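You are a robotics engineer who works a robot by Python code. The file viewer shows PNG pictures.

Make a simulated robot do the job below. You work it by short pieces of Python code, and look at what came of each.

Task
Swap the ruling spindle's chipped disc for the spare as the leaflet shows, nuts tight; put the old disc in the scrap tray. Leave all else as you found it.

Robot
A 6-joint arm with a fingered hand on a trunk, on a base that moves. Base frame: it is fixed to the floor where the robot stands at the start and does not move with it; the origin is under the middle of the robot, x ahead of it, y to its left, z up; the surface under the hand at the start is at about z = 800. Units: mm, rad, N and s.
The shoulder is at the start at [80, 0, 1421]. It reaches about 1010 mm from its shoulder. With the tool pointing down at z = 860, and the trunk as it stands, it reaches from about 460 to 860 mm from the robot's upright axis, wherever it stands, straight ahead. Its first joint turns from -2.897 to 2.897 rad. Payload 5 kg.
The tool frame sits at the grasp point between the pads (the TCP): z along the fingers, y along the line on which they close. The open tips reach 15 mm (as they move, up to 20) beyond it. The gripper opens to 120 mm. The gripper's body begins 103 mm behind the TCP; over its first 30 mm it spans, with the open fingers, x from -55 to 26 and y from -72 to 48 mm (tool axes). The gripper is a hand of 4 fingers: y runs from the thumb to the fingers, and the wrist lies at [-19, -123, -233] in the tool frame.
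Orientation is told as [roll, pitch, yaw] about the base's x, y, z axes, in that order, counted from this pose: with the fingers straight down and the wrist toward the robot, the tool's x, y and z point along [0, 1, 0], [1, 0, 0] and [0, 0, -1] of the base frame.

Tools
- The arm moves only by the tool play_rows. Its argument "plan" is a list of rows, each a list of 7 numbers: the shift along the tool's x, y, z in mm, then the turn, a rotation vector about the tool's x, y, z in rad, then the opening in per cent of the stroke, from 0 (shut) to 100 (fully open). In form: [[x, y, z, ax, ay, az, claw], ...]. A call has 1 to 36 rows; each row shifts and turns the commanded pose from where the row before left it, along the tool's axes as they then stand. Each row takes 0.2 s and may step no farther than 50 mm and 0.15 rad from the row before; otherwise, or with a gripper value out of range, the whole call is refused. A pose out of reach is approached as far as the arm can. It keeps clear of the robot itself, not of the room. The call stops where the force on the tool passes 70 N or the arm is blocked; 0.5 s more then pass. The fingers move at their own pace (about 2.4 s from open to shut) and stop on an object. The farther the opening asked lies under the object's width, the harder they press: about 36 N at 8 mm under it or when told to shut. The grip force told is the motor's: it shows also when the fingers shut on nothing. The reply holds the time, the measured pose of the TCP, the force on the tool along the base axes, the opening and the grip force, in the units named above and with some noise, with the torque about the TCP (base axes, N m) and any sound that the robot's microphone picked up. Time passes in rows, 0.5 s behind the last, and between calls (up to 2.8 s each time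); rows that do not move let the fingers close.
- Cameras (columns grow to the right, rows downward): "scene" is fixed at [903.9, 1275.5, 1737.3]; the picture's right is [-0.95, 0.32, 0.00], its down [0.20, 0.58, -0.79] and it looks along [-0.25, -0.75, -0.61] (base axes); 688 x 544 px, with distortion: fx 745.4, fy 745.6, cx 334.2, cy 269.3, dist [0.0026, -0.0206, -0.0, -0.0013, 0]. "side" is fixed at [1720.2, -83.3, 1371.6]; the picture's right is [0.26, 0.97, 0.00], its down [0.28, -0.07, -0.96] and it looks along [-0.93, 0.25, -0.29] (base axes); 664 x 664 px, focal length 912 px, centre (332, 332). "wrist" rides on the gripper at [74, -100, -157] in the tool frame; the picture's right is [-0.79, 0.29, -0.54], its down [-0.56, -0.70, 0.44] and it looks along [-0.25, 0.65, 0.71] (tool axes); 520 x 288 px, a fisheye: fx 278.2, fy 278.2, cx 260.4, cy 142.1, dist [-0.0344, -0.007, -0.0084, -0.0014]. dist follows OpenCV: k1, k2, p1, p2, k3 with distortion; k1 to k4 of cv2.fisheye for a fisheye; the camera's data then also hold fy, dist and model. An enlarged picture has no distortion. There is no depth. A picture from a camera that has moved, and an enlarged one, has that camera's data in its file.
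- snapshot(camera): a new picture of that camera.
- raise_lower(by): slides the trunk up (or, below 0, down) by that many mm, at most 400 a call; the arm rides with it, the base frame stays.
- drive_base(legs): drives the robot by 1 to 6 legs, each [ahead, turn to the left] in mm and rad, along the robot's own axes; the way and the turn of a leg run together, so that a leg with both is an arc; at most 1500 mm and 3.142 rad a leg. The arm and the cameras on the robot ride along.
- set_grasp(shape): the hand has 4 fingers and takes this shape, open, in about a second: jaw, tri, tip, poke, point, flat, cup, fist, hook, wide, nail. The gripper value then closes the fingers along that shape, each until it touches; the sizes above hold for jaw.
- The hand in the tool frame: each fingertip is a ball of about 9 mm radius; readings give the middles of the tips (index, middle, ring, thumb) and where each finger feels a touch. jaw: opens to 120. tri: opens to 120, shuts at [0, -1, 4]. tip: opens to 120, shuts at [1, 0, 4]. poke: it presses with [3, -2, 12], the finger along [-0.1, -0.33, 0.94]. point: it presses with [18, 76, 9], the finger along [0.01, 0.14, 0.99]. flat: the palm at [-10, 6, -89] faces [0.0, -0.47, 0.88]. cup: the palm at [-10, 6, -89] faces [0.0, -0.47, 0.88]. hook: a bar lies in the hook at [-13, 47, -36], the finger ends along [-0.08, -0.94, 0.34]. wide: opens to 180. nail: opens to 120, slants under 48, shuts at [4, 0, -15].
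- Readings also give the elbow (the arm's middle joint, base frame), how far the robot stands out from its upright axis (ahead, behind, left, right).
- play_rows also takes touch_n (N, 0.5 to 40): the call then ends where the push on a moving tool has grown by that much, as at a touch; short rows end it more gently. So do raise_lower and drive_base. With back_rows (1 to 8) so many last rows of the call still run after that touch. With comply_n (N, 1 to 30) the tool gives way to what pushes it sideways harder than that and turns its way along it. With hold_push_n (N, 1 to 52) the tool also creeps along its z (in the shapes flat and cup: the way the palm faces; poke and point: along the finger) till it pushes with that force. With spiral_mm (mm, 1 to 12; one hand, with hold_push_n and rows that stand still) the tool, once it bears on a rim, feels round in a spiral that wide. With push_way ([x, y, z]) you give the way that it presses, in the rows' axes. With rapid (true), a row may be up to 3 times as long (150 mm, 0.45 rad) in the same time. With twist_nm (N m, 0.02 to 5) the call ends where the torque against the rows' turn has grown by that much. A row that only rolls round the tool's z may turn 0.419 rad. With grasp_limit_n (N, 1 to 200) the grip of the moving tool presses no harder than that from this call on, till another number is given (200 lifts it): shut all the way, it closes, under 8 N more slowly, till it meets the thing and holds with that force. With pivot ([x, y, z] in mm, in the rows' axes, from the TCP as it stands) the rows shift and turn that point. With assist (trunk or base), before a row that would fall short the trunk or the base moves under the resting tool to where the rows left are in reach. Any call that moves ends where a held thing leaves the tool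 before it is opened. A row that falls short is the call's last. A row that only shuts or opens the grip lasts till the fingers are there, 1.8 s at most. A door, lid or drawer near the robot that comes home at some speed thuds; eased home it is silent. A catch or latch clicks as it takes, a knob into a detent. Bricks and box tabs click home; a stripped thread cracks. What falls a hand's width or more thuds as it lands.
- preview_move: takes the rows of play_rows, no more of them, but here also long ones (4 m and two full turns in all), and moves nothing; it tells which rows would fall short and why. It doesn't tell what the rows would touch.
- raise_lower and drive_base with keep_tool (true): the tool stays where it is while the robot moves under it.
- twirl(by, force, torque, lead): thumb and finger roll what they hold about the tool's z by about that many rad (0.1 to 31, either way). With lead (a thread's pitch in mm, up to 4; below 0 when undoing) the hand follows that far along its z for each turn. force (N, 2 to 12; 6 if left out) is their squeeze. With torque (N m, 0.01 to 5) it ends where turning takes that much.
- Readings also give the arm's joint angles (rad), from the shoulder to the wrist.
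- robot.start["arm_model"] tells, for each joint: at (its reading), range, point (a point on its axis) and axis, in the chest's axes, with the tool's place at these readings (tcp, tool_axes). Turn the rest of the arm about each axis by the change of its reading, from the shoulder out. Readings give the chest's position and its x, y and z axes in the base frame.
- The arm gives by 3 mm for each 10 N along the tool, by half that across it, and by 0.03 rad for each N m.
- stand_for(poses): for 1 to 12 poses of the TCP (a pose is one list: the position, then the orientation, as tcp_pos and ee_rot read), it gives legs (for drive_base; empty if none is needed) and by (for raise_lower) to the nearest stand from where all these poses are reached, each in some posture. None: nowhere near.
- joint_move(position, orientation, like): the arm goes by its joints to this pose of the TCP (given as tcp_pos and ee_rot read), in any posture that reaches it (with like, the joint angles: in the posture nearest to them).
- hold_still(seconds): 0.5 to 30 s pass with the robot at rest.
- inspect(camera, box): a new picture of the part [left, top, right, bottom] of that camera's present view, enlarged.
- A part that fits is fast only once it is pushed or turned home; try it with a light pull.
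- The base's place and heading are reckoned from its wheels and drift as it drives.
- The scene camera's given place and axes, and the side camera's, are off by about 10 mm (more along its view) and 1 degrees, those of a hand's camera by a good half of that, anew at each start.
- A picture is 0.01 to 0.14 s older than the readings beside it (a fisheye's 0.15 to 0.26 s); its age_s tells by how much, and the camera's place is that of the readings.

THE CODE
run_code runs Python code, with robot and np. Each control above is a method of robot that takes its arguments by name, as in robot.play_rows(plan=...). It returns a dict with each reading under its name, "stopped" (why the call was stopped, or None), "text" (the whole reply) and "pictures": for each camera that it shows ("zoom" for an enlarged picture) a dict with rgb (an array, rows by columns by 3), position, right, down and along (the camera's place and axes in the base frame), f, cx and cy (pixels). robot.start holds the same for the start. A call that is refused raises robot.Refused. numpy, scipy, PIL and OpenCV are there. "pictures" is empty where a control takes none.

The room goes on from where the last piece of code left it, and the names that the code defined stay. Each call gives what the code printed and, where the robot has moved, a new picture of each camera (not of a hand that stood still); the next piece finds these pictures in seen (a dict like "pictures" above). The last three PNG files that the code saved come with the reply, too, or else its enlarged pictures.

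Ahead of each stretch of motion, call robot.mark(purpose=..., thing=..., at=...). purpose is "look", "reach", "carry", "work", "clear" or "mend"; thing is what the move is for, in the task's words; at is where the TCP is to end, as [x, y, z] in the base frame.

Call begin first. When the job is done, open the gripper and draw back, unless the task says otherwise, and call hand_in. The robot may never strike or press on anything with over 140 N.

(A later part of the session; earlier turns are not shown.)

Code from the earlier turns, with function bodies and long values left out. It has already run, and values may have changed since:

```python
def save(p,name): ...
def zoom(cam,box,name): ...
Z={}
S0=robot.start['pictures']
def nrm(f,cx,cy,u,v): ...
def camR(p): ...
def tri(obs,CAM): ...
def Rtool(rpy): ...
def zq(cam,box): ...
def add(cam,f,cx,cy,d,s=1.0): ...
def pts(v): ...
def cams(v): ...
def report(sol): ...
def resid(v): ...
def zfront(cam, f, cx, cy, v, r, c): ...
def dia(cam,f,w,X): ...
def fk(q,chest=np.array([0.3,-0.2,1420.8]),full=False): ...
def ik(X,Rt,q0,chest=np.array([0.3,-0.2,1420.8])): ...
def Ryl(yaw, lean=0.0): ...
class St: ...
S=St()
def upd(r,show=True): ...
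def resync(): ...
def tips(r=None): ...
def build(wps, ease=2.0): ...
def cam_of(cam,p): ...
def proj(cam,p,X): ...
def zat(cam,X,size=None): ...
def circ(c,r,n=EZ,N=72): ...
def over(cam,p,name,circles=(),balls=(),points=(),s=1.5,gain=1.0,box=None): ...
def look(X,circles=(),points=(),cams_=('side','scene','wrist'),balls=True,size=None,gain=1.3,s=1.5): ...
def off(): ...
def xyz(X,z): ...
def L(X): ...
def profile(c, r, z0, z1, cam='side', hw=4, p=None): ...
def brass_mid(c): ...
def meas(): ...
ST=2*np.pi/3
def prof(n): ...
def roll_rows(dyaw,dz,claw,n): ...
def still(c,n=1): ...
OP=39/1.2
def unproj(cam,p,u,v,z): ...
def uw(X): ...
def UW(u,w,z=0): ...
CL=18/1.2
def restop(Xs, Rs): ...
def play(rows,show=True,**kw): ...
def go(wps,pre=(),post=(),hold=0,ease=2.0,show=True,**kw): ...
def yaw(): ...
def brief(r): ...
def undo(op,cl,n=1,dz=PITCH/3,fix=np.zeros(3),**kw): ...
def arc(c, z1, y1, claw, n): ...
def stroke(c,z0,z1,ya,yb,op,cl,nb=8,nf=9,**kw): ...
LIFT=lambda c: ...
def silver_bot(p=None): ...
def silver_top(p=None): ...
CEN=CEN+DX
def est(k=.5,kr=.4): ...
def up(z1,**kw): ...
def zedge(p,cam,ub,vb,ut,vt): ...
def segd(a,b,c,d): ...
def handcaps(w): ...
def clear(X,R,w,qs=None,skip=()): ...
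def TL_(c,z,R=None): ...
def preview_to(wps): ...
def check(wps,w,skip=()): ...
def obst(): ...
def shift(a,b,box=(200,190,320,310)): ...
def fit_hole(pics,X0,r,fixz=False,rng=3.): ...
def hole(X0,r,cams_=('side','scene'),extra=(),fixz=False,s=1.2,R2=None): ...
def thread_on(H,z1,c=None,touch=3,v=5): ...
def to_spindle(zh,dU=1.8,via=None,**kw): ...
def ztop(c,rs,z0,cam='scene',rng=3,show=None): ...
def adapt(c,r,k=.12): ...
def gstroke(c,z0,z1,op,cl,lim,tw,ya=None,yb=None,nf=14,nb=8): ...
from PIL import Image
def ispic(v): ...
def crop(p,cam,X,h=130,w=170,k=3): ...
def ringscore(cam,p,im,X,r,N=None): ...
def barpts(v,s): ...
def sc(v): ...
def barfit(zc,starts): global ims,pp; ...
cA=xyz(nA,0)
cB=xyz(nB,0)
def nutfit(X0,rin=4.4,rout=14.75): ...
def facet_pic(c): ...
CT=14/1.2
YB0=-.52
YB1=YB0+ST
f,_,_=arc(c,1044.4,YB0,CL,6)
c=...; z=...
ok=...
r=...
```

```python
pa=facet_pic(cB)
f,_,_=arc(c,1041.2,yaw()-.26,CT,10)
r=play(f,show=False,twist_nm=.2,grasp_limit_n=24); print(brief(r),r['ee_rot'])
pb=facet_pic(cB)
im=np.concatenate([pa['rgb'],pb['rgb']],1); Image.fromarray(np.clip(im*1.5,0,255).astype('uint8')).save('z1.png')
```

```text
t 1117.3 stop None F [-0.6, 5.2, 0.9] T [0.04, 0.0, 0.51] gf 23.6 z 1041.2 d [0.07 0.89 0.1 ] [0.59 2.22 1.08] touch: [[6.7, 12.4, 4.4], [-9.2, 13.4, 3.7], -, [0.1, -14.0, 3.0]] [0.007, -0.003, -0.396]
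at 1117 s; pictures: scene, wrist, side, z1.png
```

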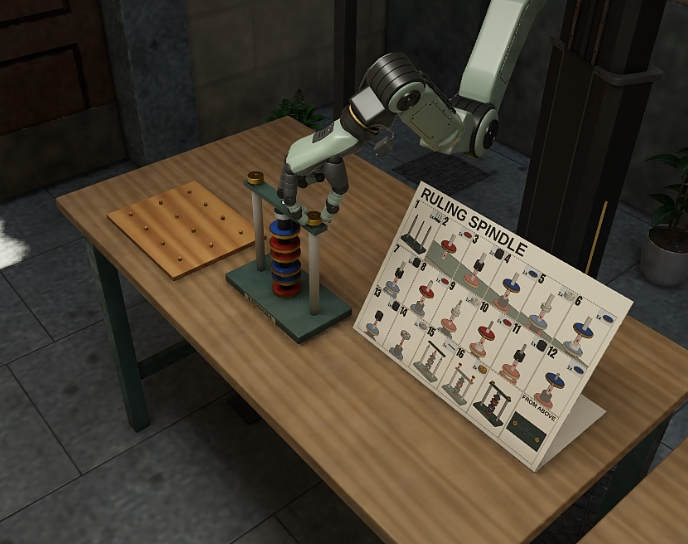

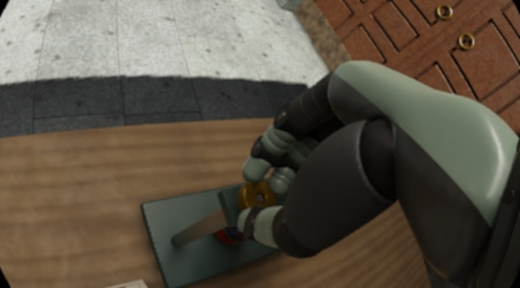

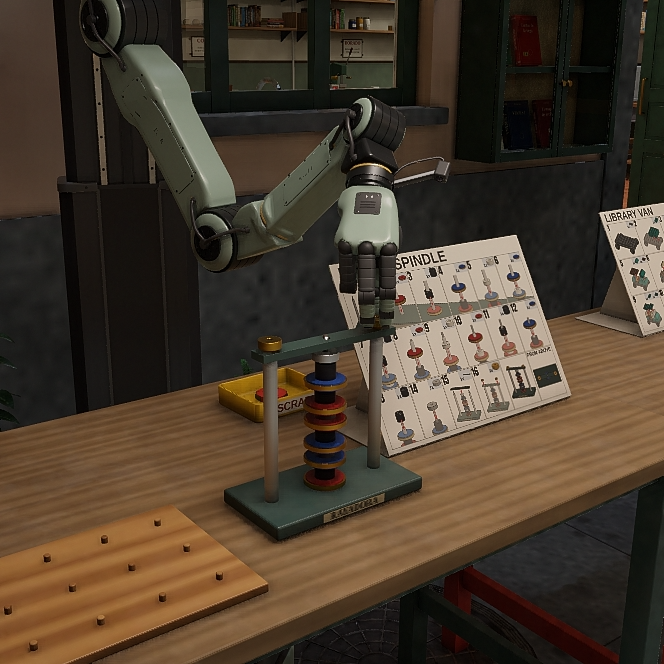

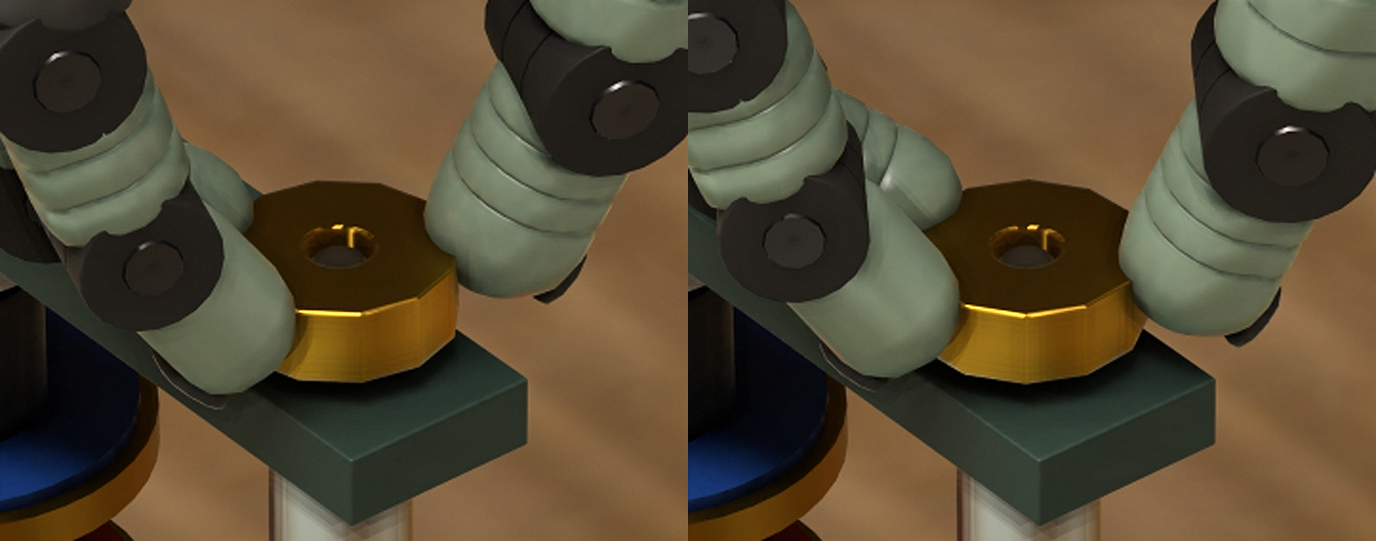

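```python
tg=UW(575,-200,1130)
robot.mark(purpose='clear',thing='second brass nut',at=list(tg))
wps=[dict(X=xyz(S.X,1062),v=16,b=0),dict(X=xyz(S.X,1100),b=30),dict(X=tg,R=Ryl(.2),w=100)]
print(preview_to(wps))
r=go(wps,pre=still(42/1.2,1))
print(r['text'])
qA=zq('side',[245,310,355,420]); qB=zq('side',[305,290,415,400])
a=crop(Z['siB'],'side',xyz(cB,1028),90,110); b=crop(qB,'side',xyz(cB,1028),90,110)
a2=crop(Z['siA'],'side',xyz(CEN,1012),90,110); b2=crop(qA,'side',xyz(CEN,1012),90,110)
Image.fromarray(np.clip(np.concatenate([np.concatenate([a,b],1),np.concatenate([a2,b2],1)],0)*1.6,0,255).astype('uint8')).save('z1.png')
p=zq('side',[200,300,460,560]); Image.fromarray(np.clip(p['rgb']*1.5,0,255).astype('uint8')).resize((996,996),Image.LANCZOS).save('z2.png')
sn={c:robot.snapshot(camera=c)['pictures'][c] for c in ('side','scene')}
d1=np.abs(sn['side']['rgb'].astype(int)-S0['side']['rgb']).max(2); d2=np.abs(sn['scene']['rgb'].astype(int)-S0['scene']['rgb']).max(2)
im=np.zeros((664,664+688),'uint8'); im[:,:664]=np.clip(d1*3,0,255); im[:544,664:]=np.clip(d2*3,0,255); Image.fromarray(im).save('z3.png')
print(brass_mid(cA),brass_mid(cB),silver_top(qA))
```

```text
would fall short: row 13 (row 13: joint 5 at its end (1 is at the shoulder); short by 11.0 mm and 0.017 rad; the last pose is in reach with the trunk moved by 50.0 mm; with assist the robot looks for a place from which the rows are in reach)
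fingertips at the last pose, as now bent (base frame): [[622.0, 42.0, 1126.0], [628.0, 21.0, 1126.0], [610.0, -6.0, 1207.0], [588.0, 23.0, 1127.0]]
t 1122.2 stop None tcp [609.6, 37.4, 1125.4] rot [0.001, -0.003, 0.175] F [0.3, 1.0, 0.0] T [-0.01, 0.01, -0.01] w 89.9 gf 0.1
    fingertips: [[11.6, 54.4, 4.5], [-10.2, 55.4, 5.3], [-32.6, -8.0, -66.0], [-1.3, -55.1, 4.2]] | out of reach, approached as far as the arm can: row 13 (row 13: joint 5 at its end (1 is at the shoulder); short by 10.0 mm and 0.017 rad) | joints allow a turn about the tool's z of: [0.175, -0.175]
    rows 13 cmd [ 608.08   29.37 1130.  ] meas-cmd [ 1.52  8.03 -4.6 ] fk-cmd [ 1.12  9.92 -4.5 ] drot [  1.54  -2.76 -25.  ]
t: 1122.2
tcp_pos: [609.6, 37.4, 1125.4]
ee_rot: [0.001, -0.003, 0.175]
contact_force: [0.3, 1.0, 0.0]
torque: [-0.01, 0.01, -0.01]
gripper_width: 89.9
gripper_force: 0.1
shape: tri
fingertips: [[11.6, 54.4, 4.5], [-10.2, 55.4, 5.3], [-32.6, -8.0, -66.0], [-1.3, -55.1, 4.2]]
joint angles: [0.009, 0.469, 0.0, 2.189, 0.126, -2.014, -0.093]
elbow: [301.8, -1.8, 1073.5]
out of reach, approached as far as the arm can: row 13 (row 13: joint 5 at its end (1 is at the shoulder); short by 10.0 mm and 0.017 rad)
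joints allow a turn about the tool's z of: [0.175, -0.175]
trunk travel left (down, up): [-700.0, 140.0]
robot x, y, heading: [-1.2, -1.5, 0.001]
stands out: [700.0, 296.0, 338.0, 338.0]
chest position: [0.1, 1.5, 1420.6]
chest axes: [[1.0, 0.0, 0.0], [0.0, 1.0, -0.0004], [0.0, 0.0004, 1.0]]
1034.3500000000022 1034.550000000002 1007.6000000000035
at 1122 s; pictures: scene, wrist, side, z1.png, z2.png, z3.png
```

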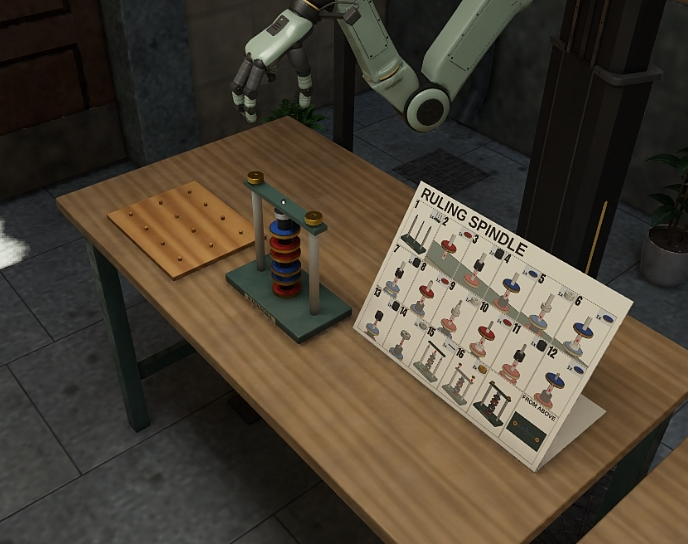

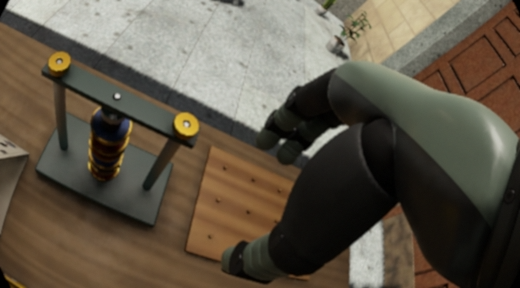

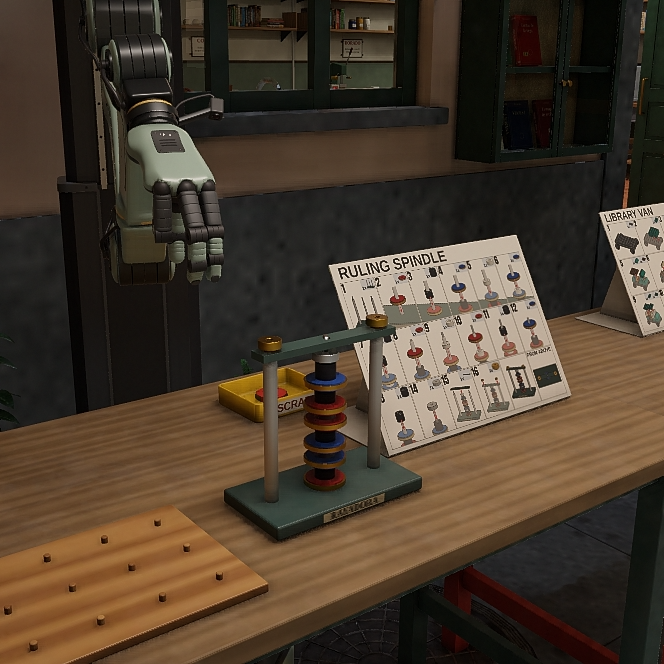

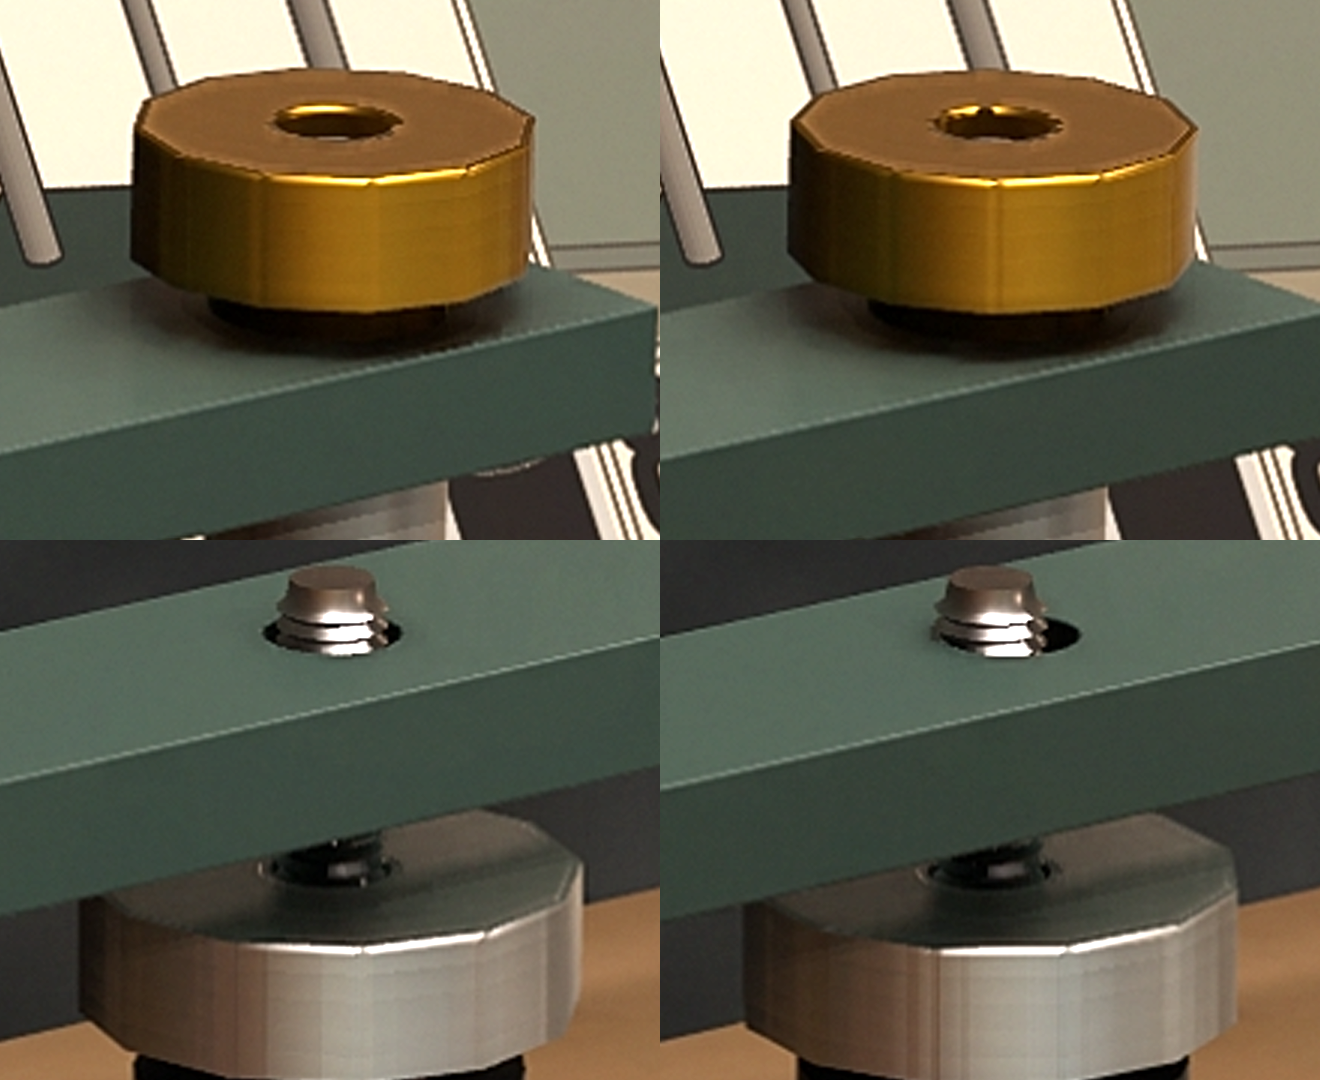

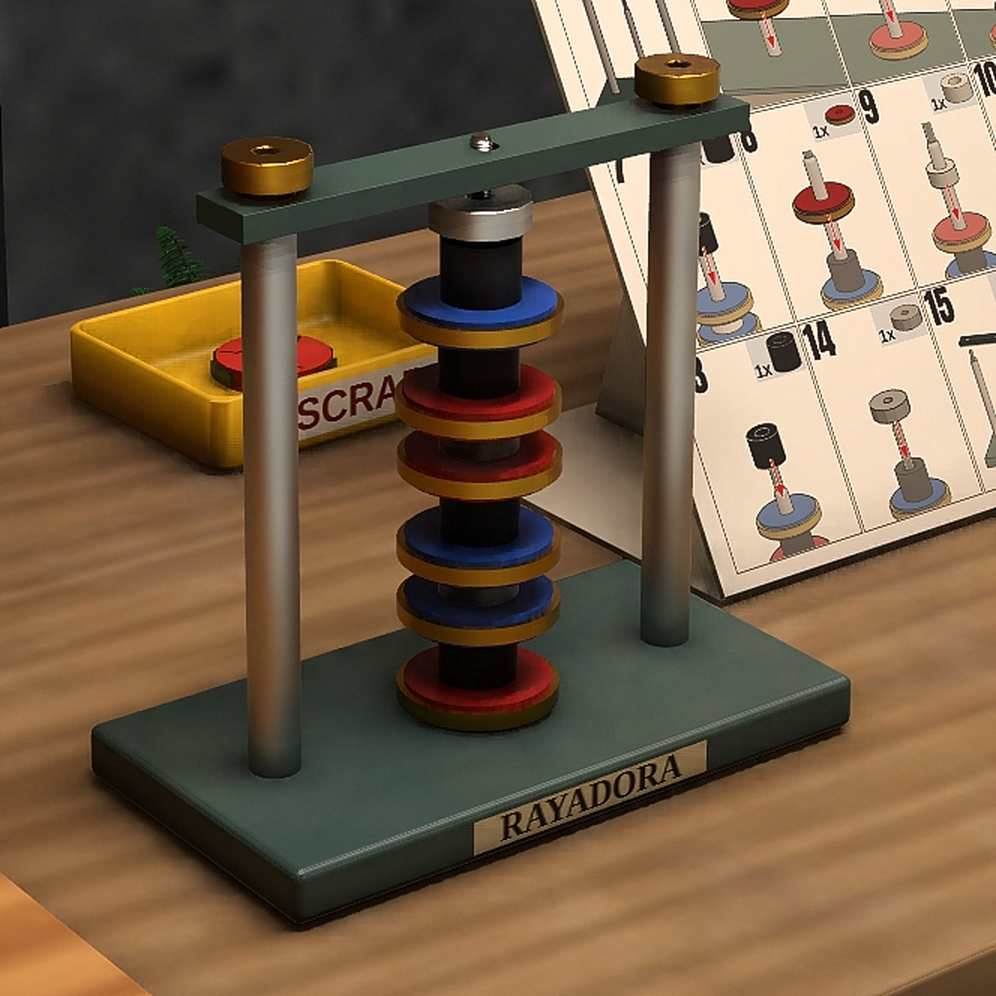

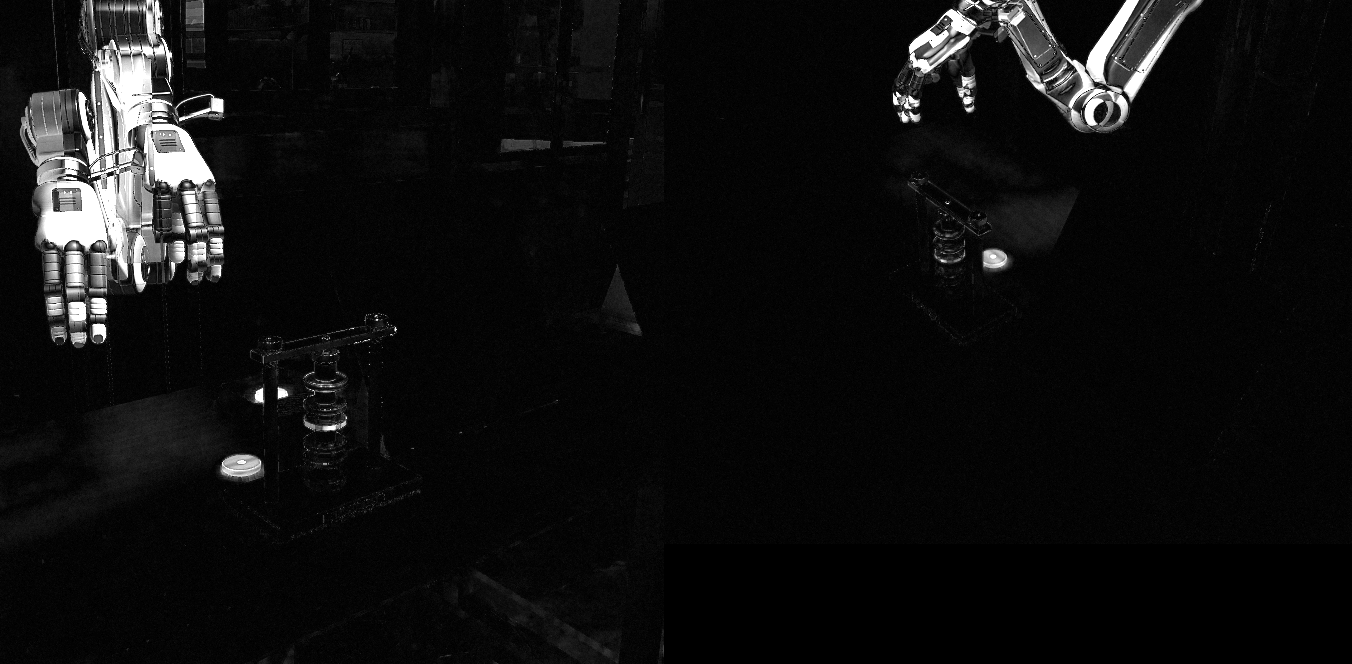

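Request:
hand_in()

```text
Handed in.
```

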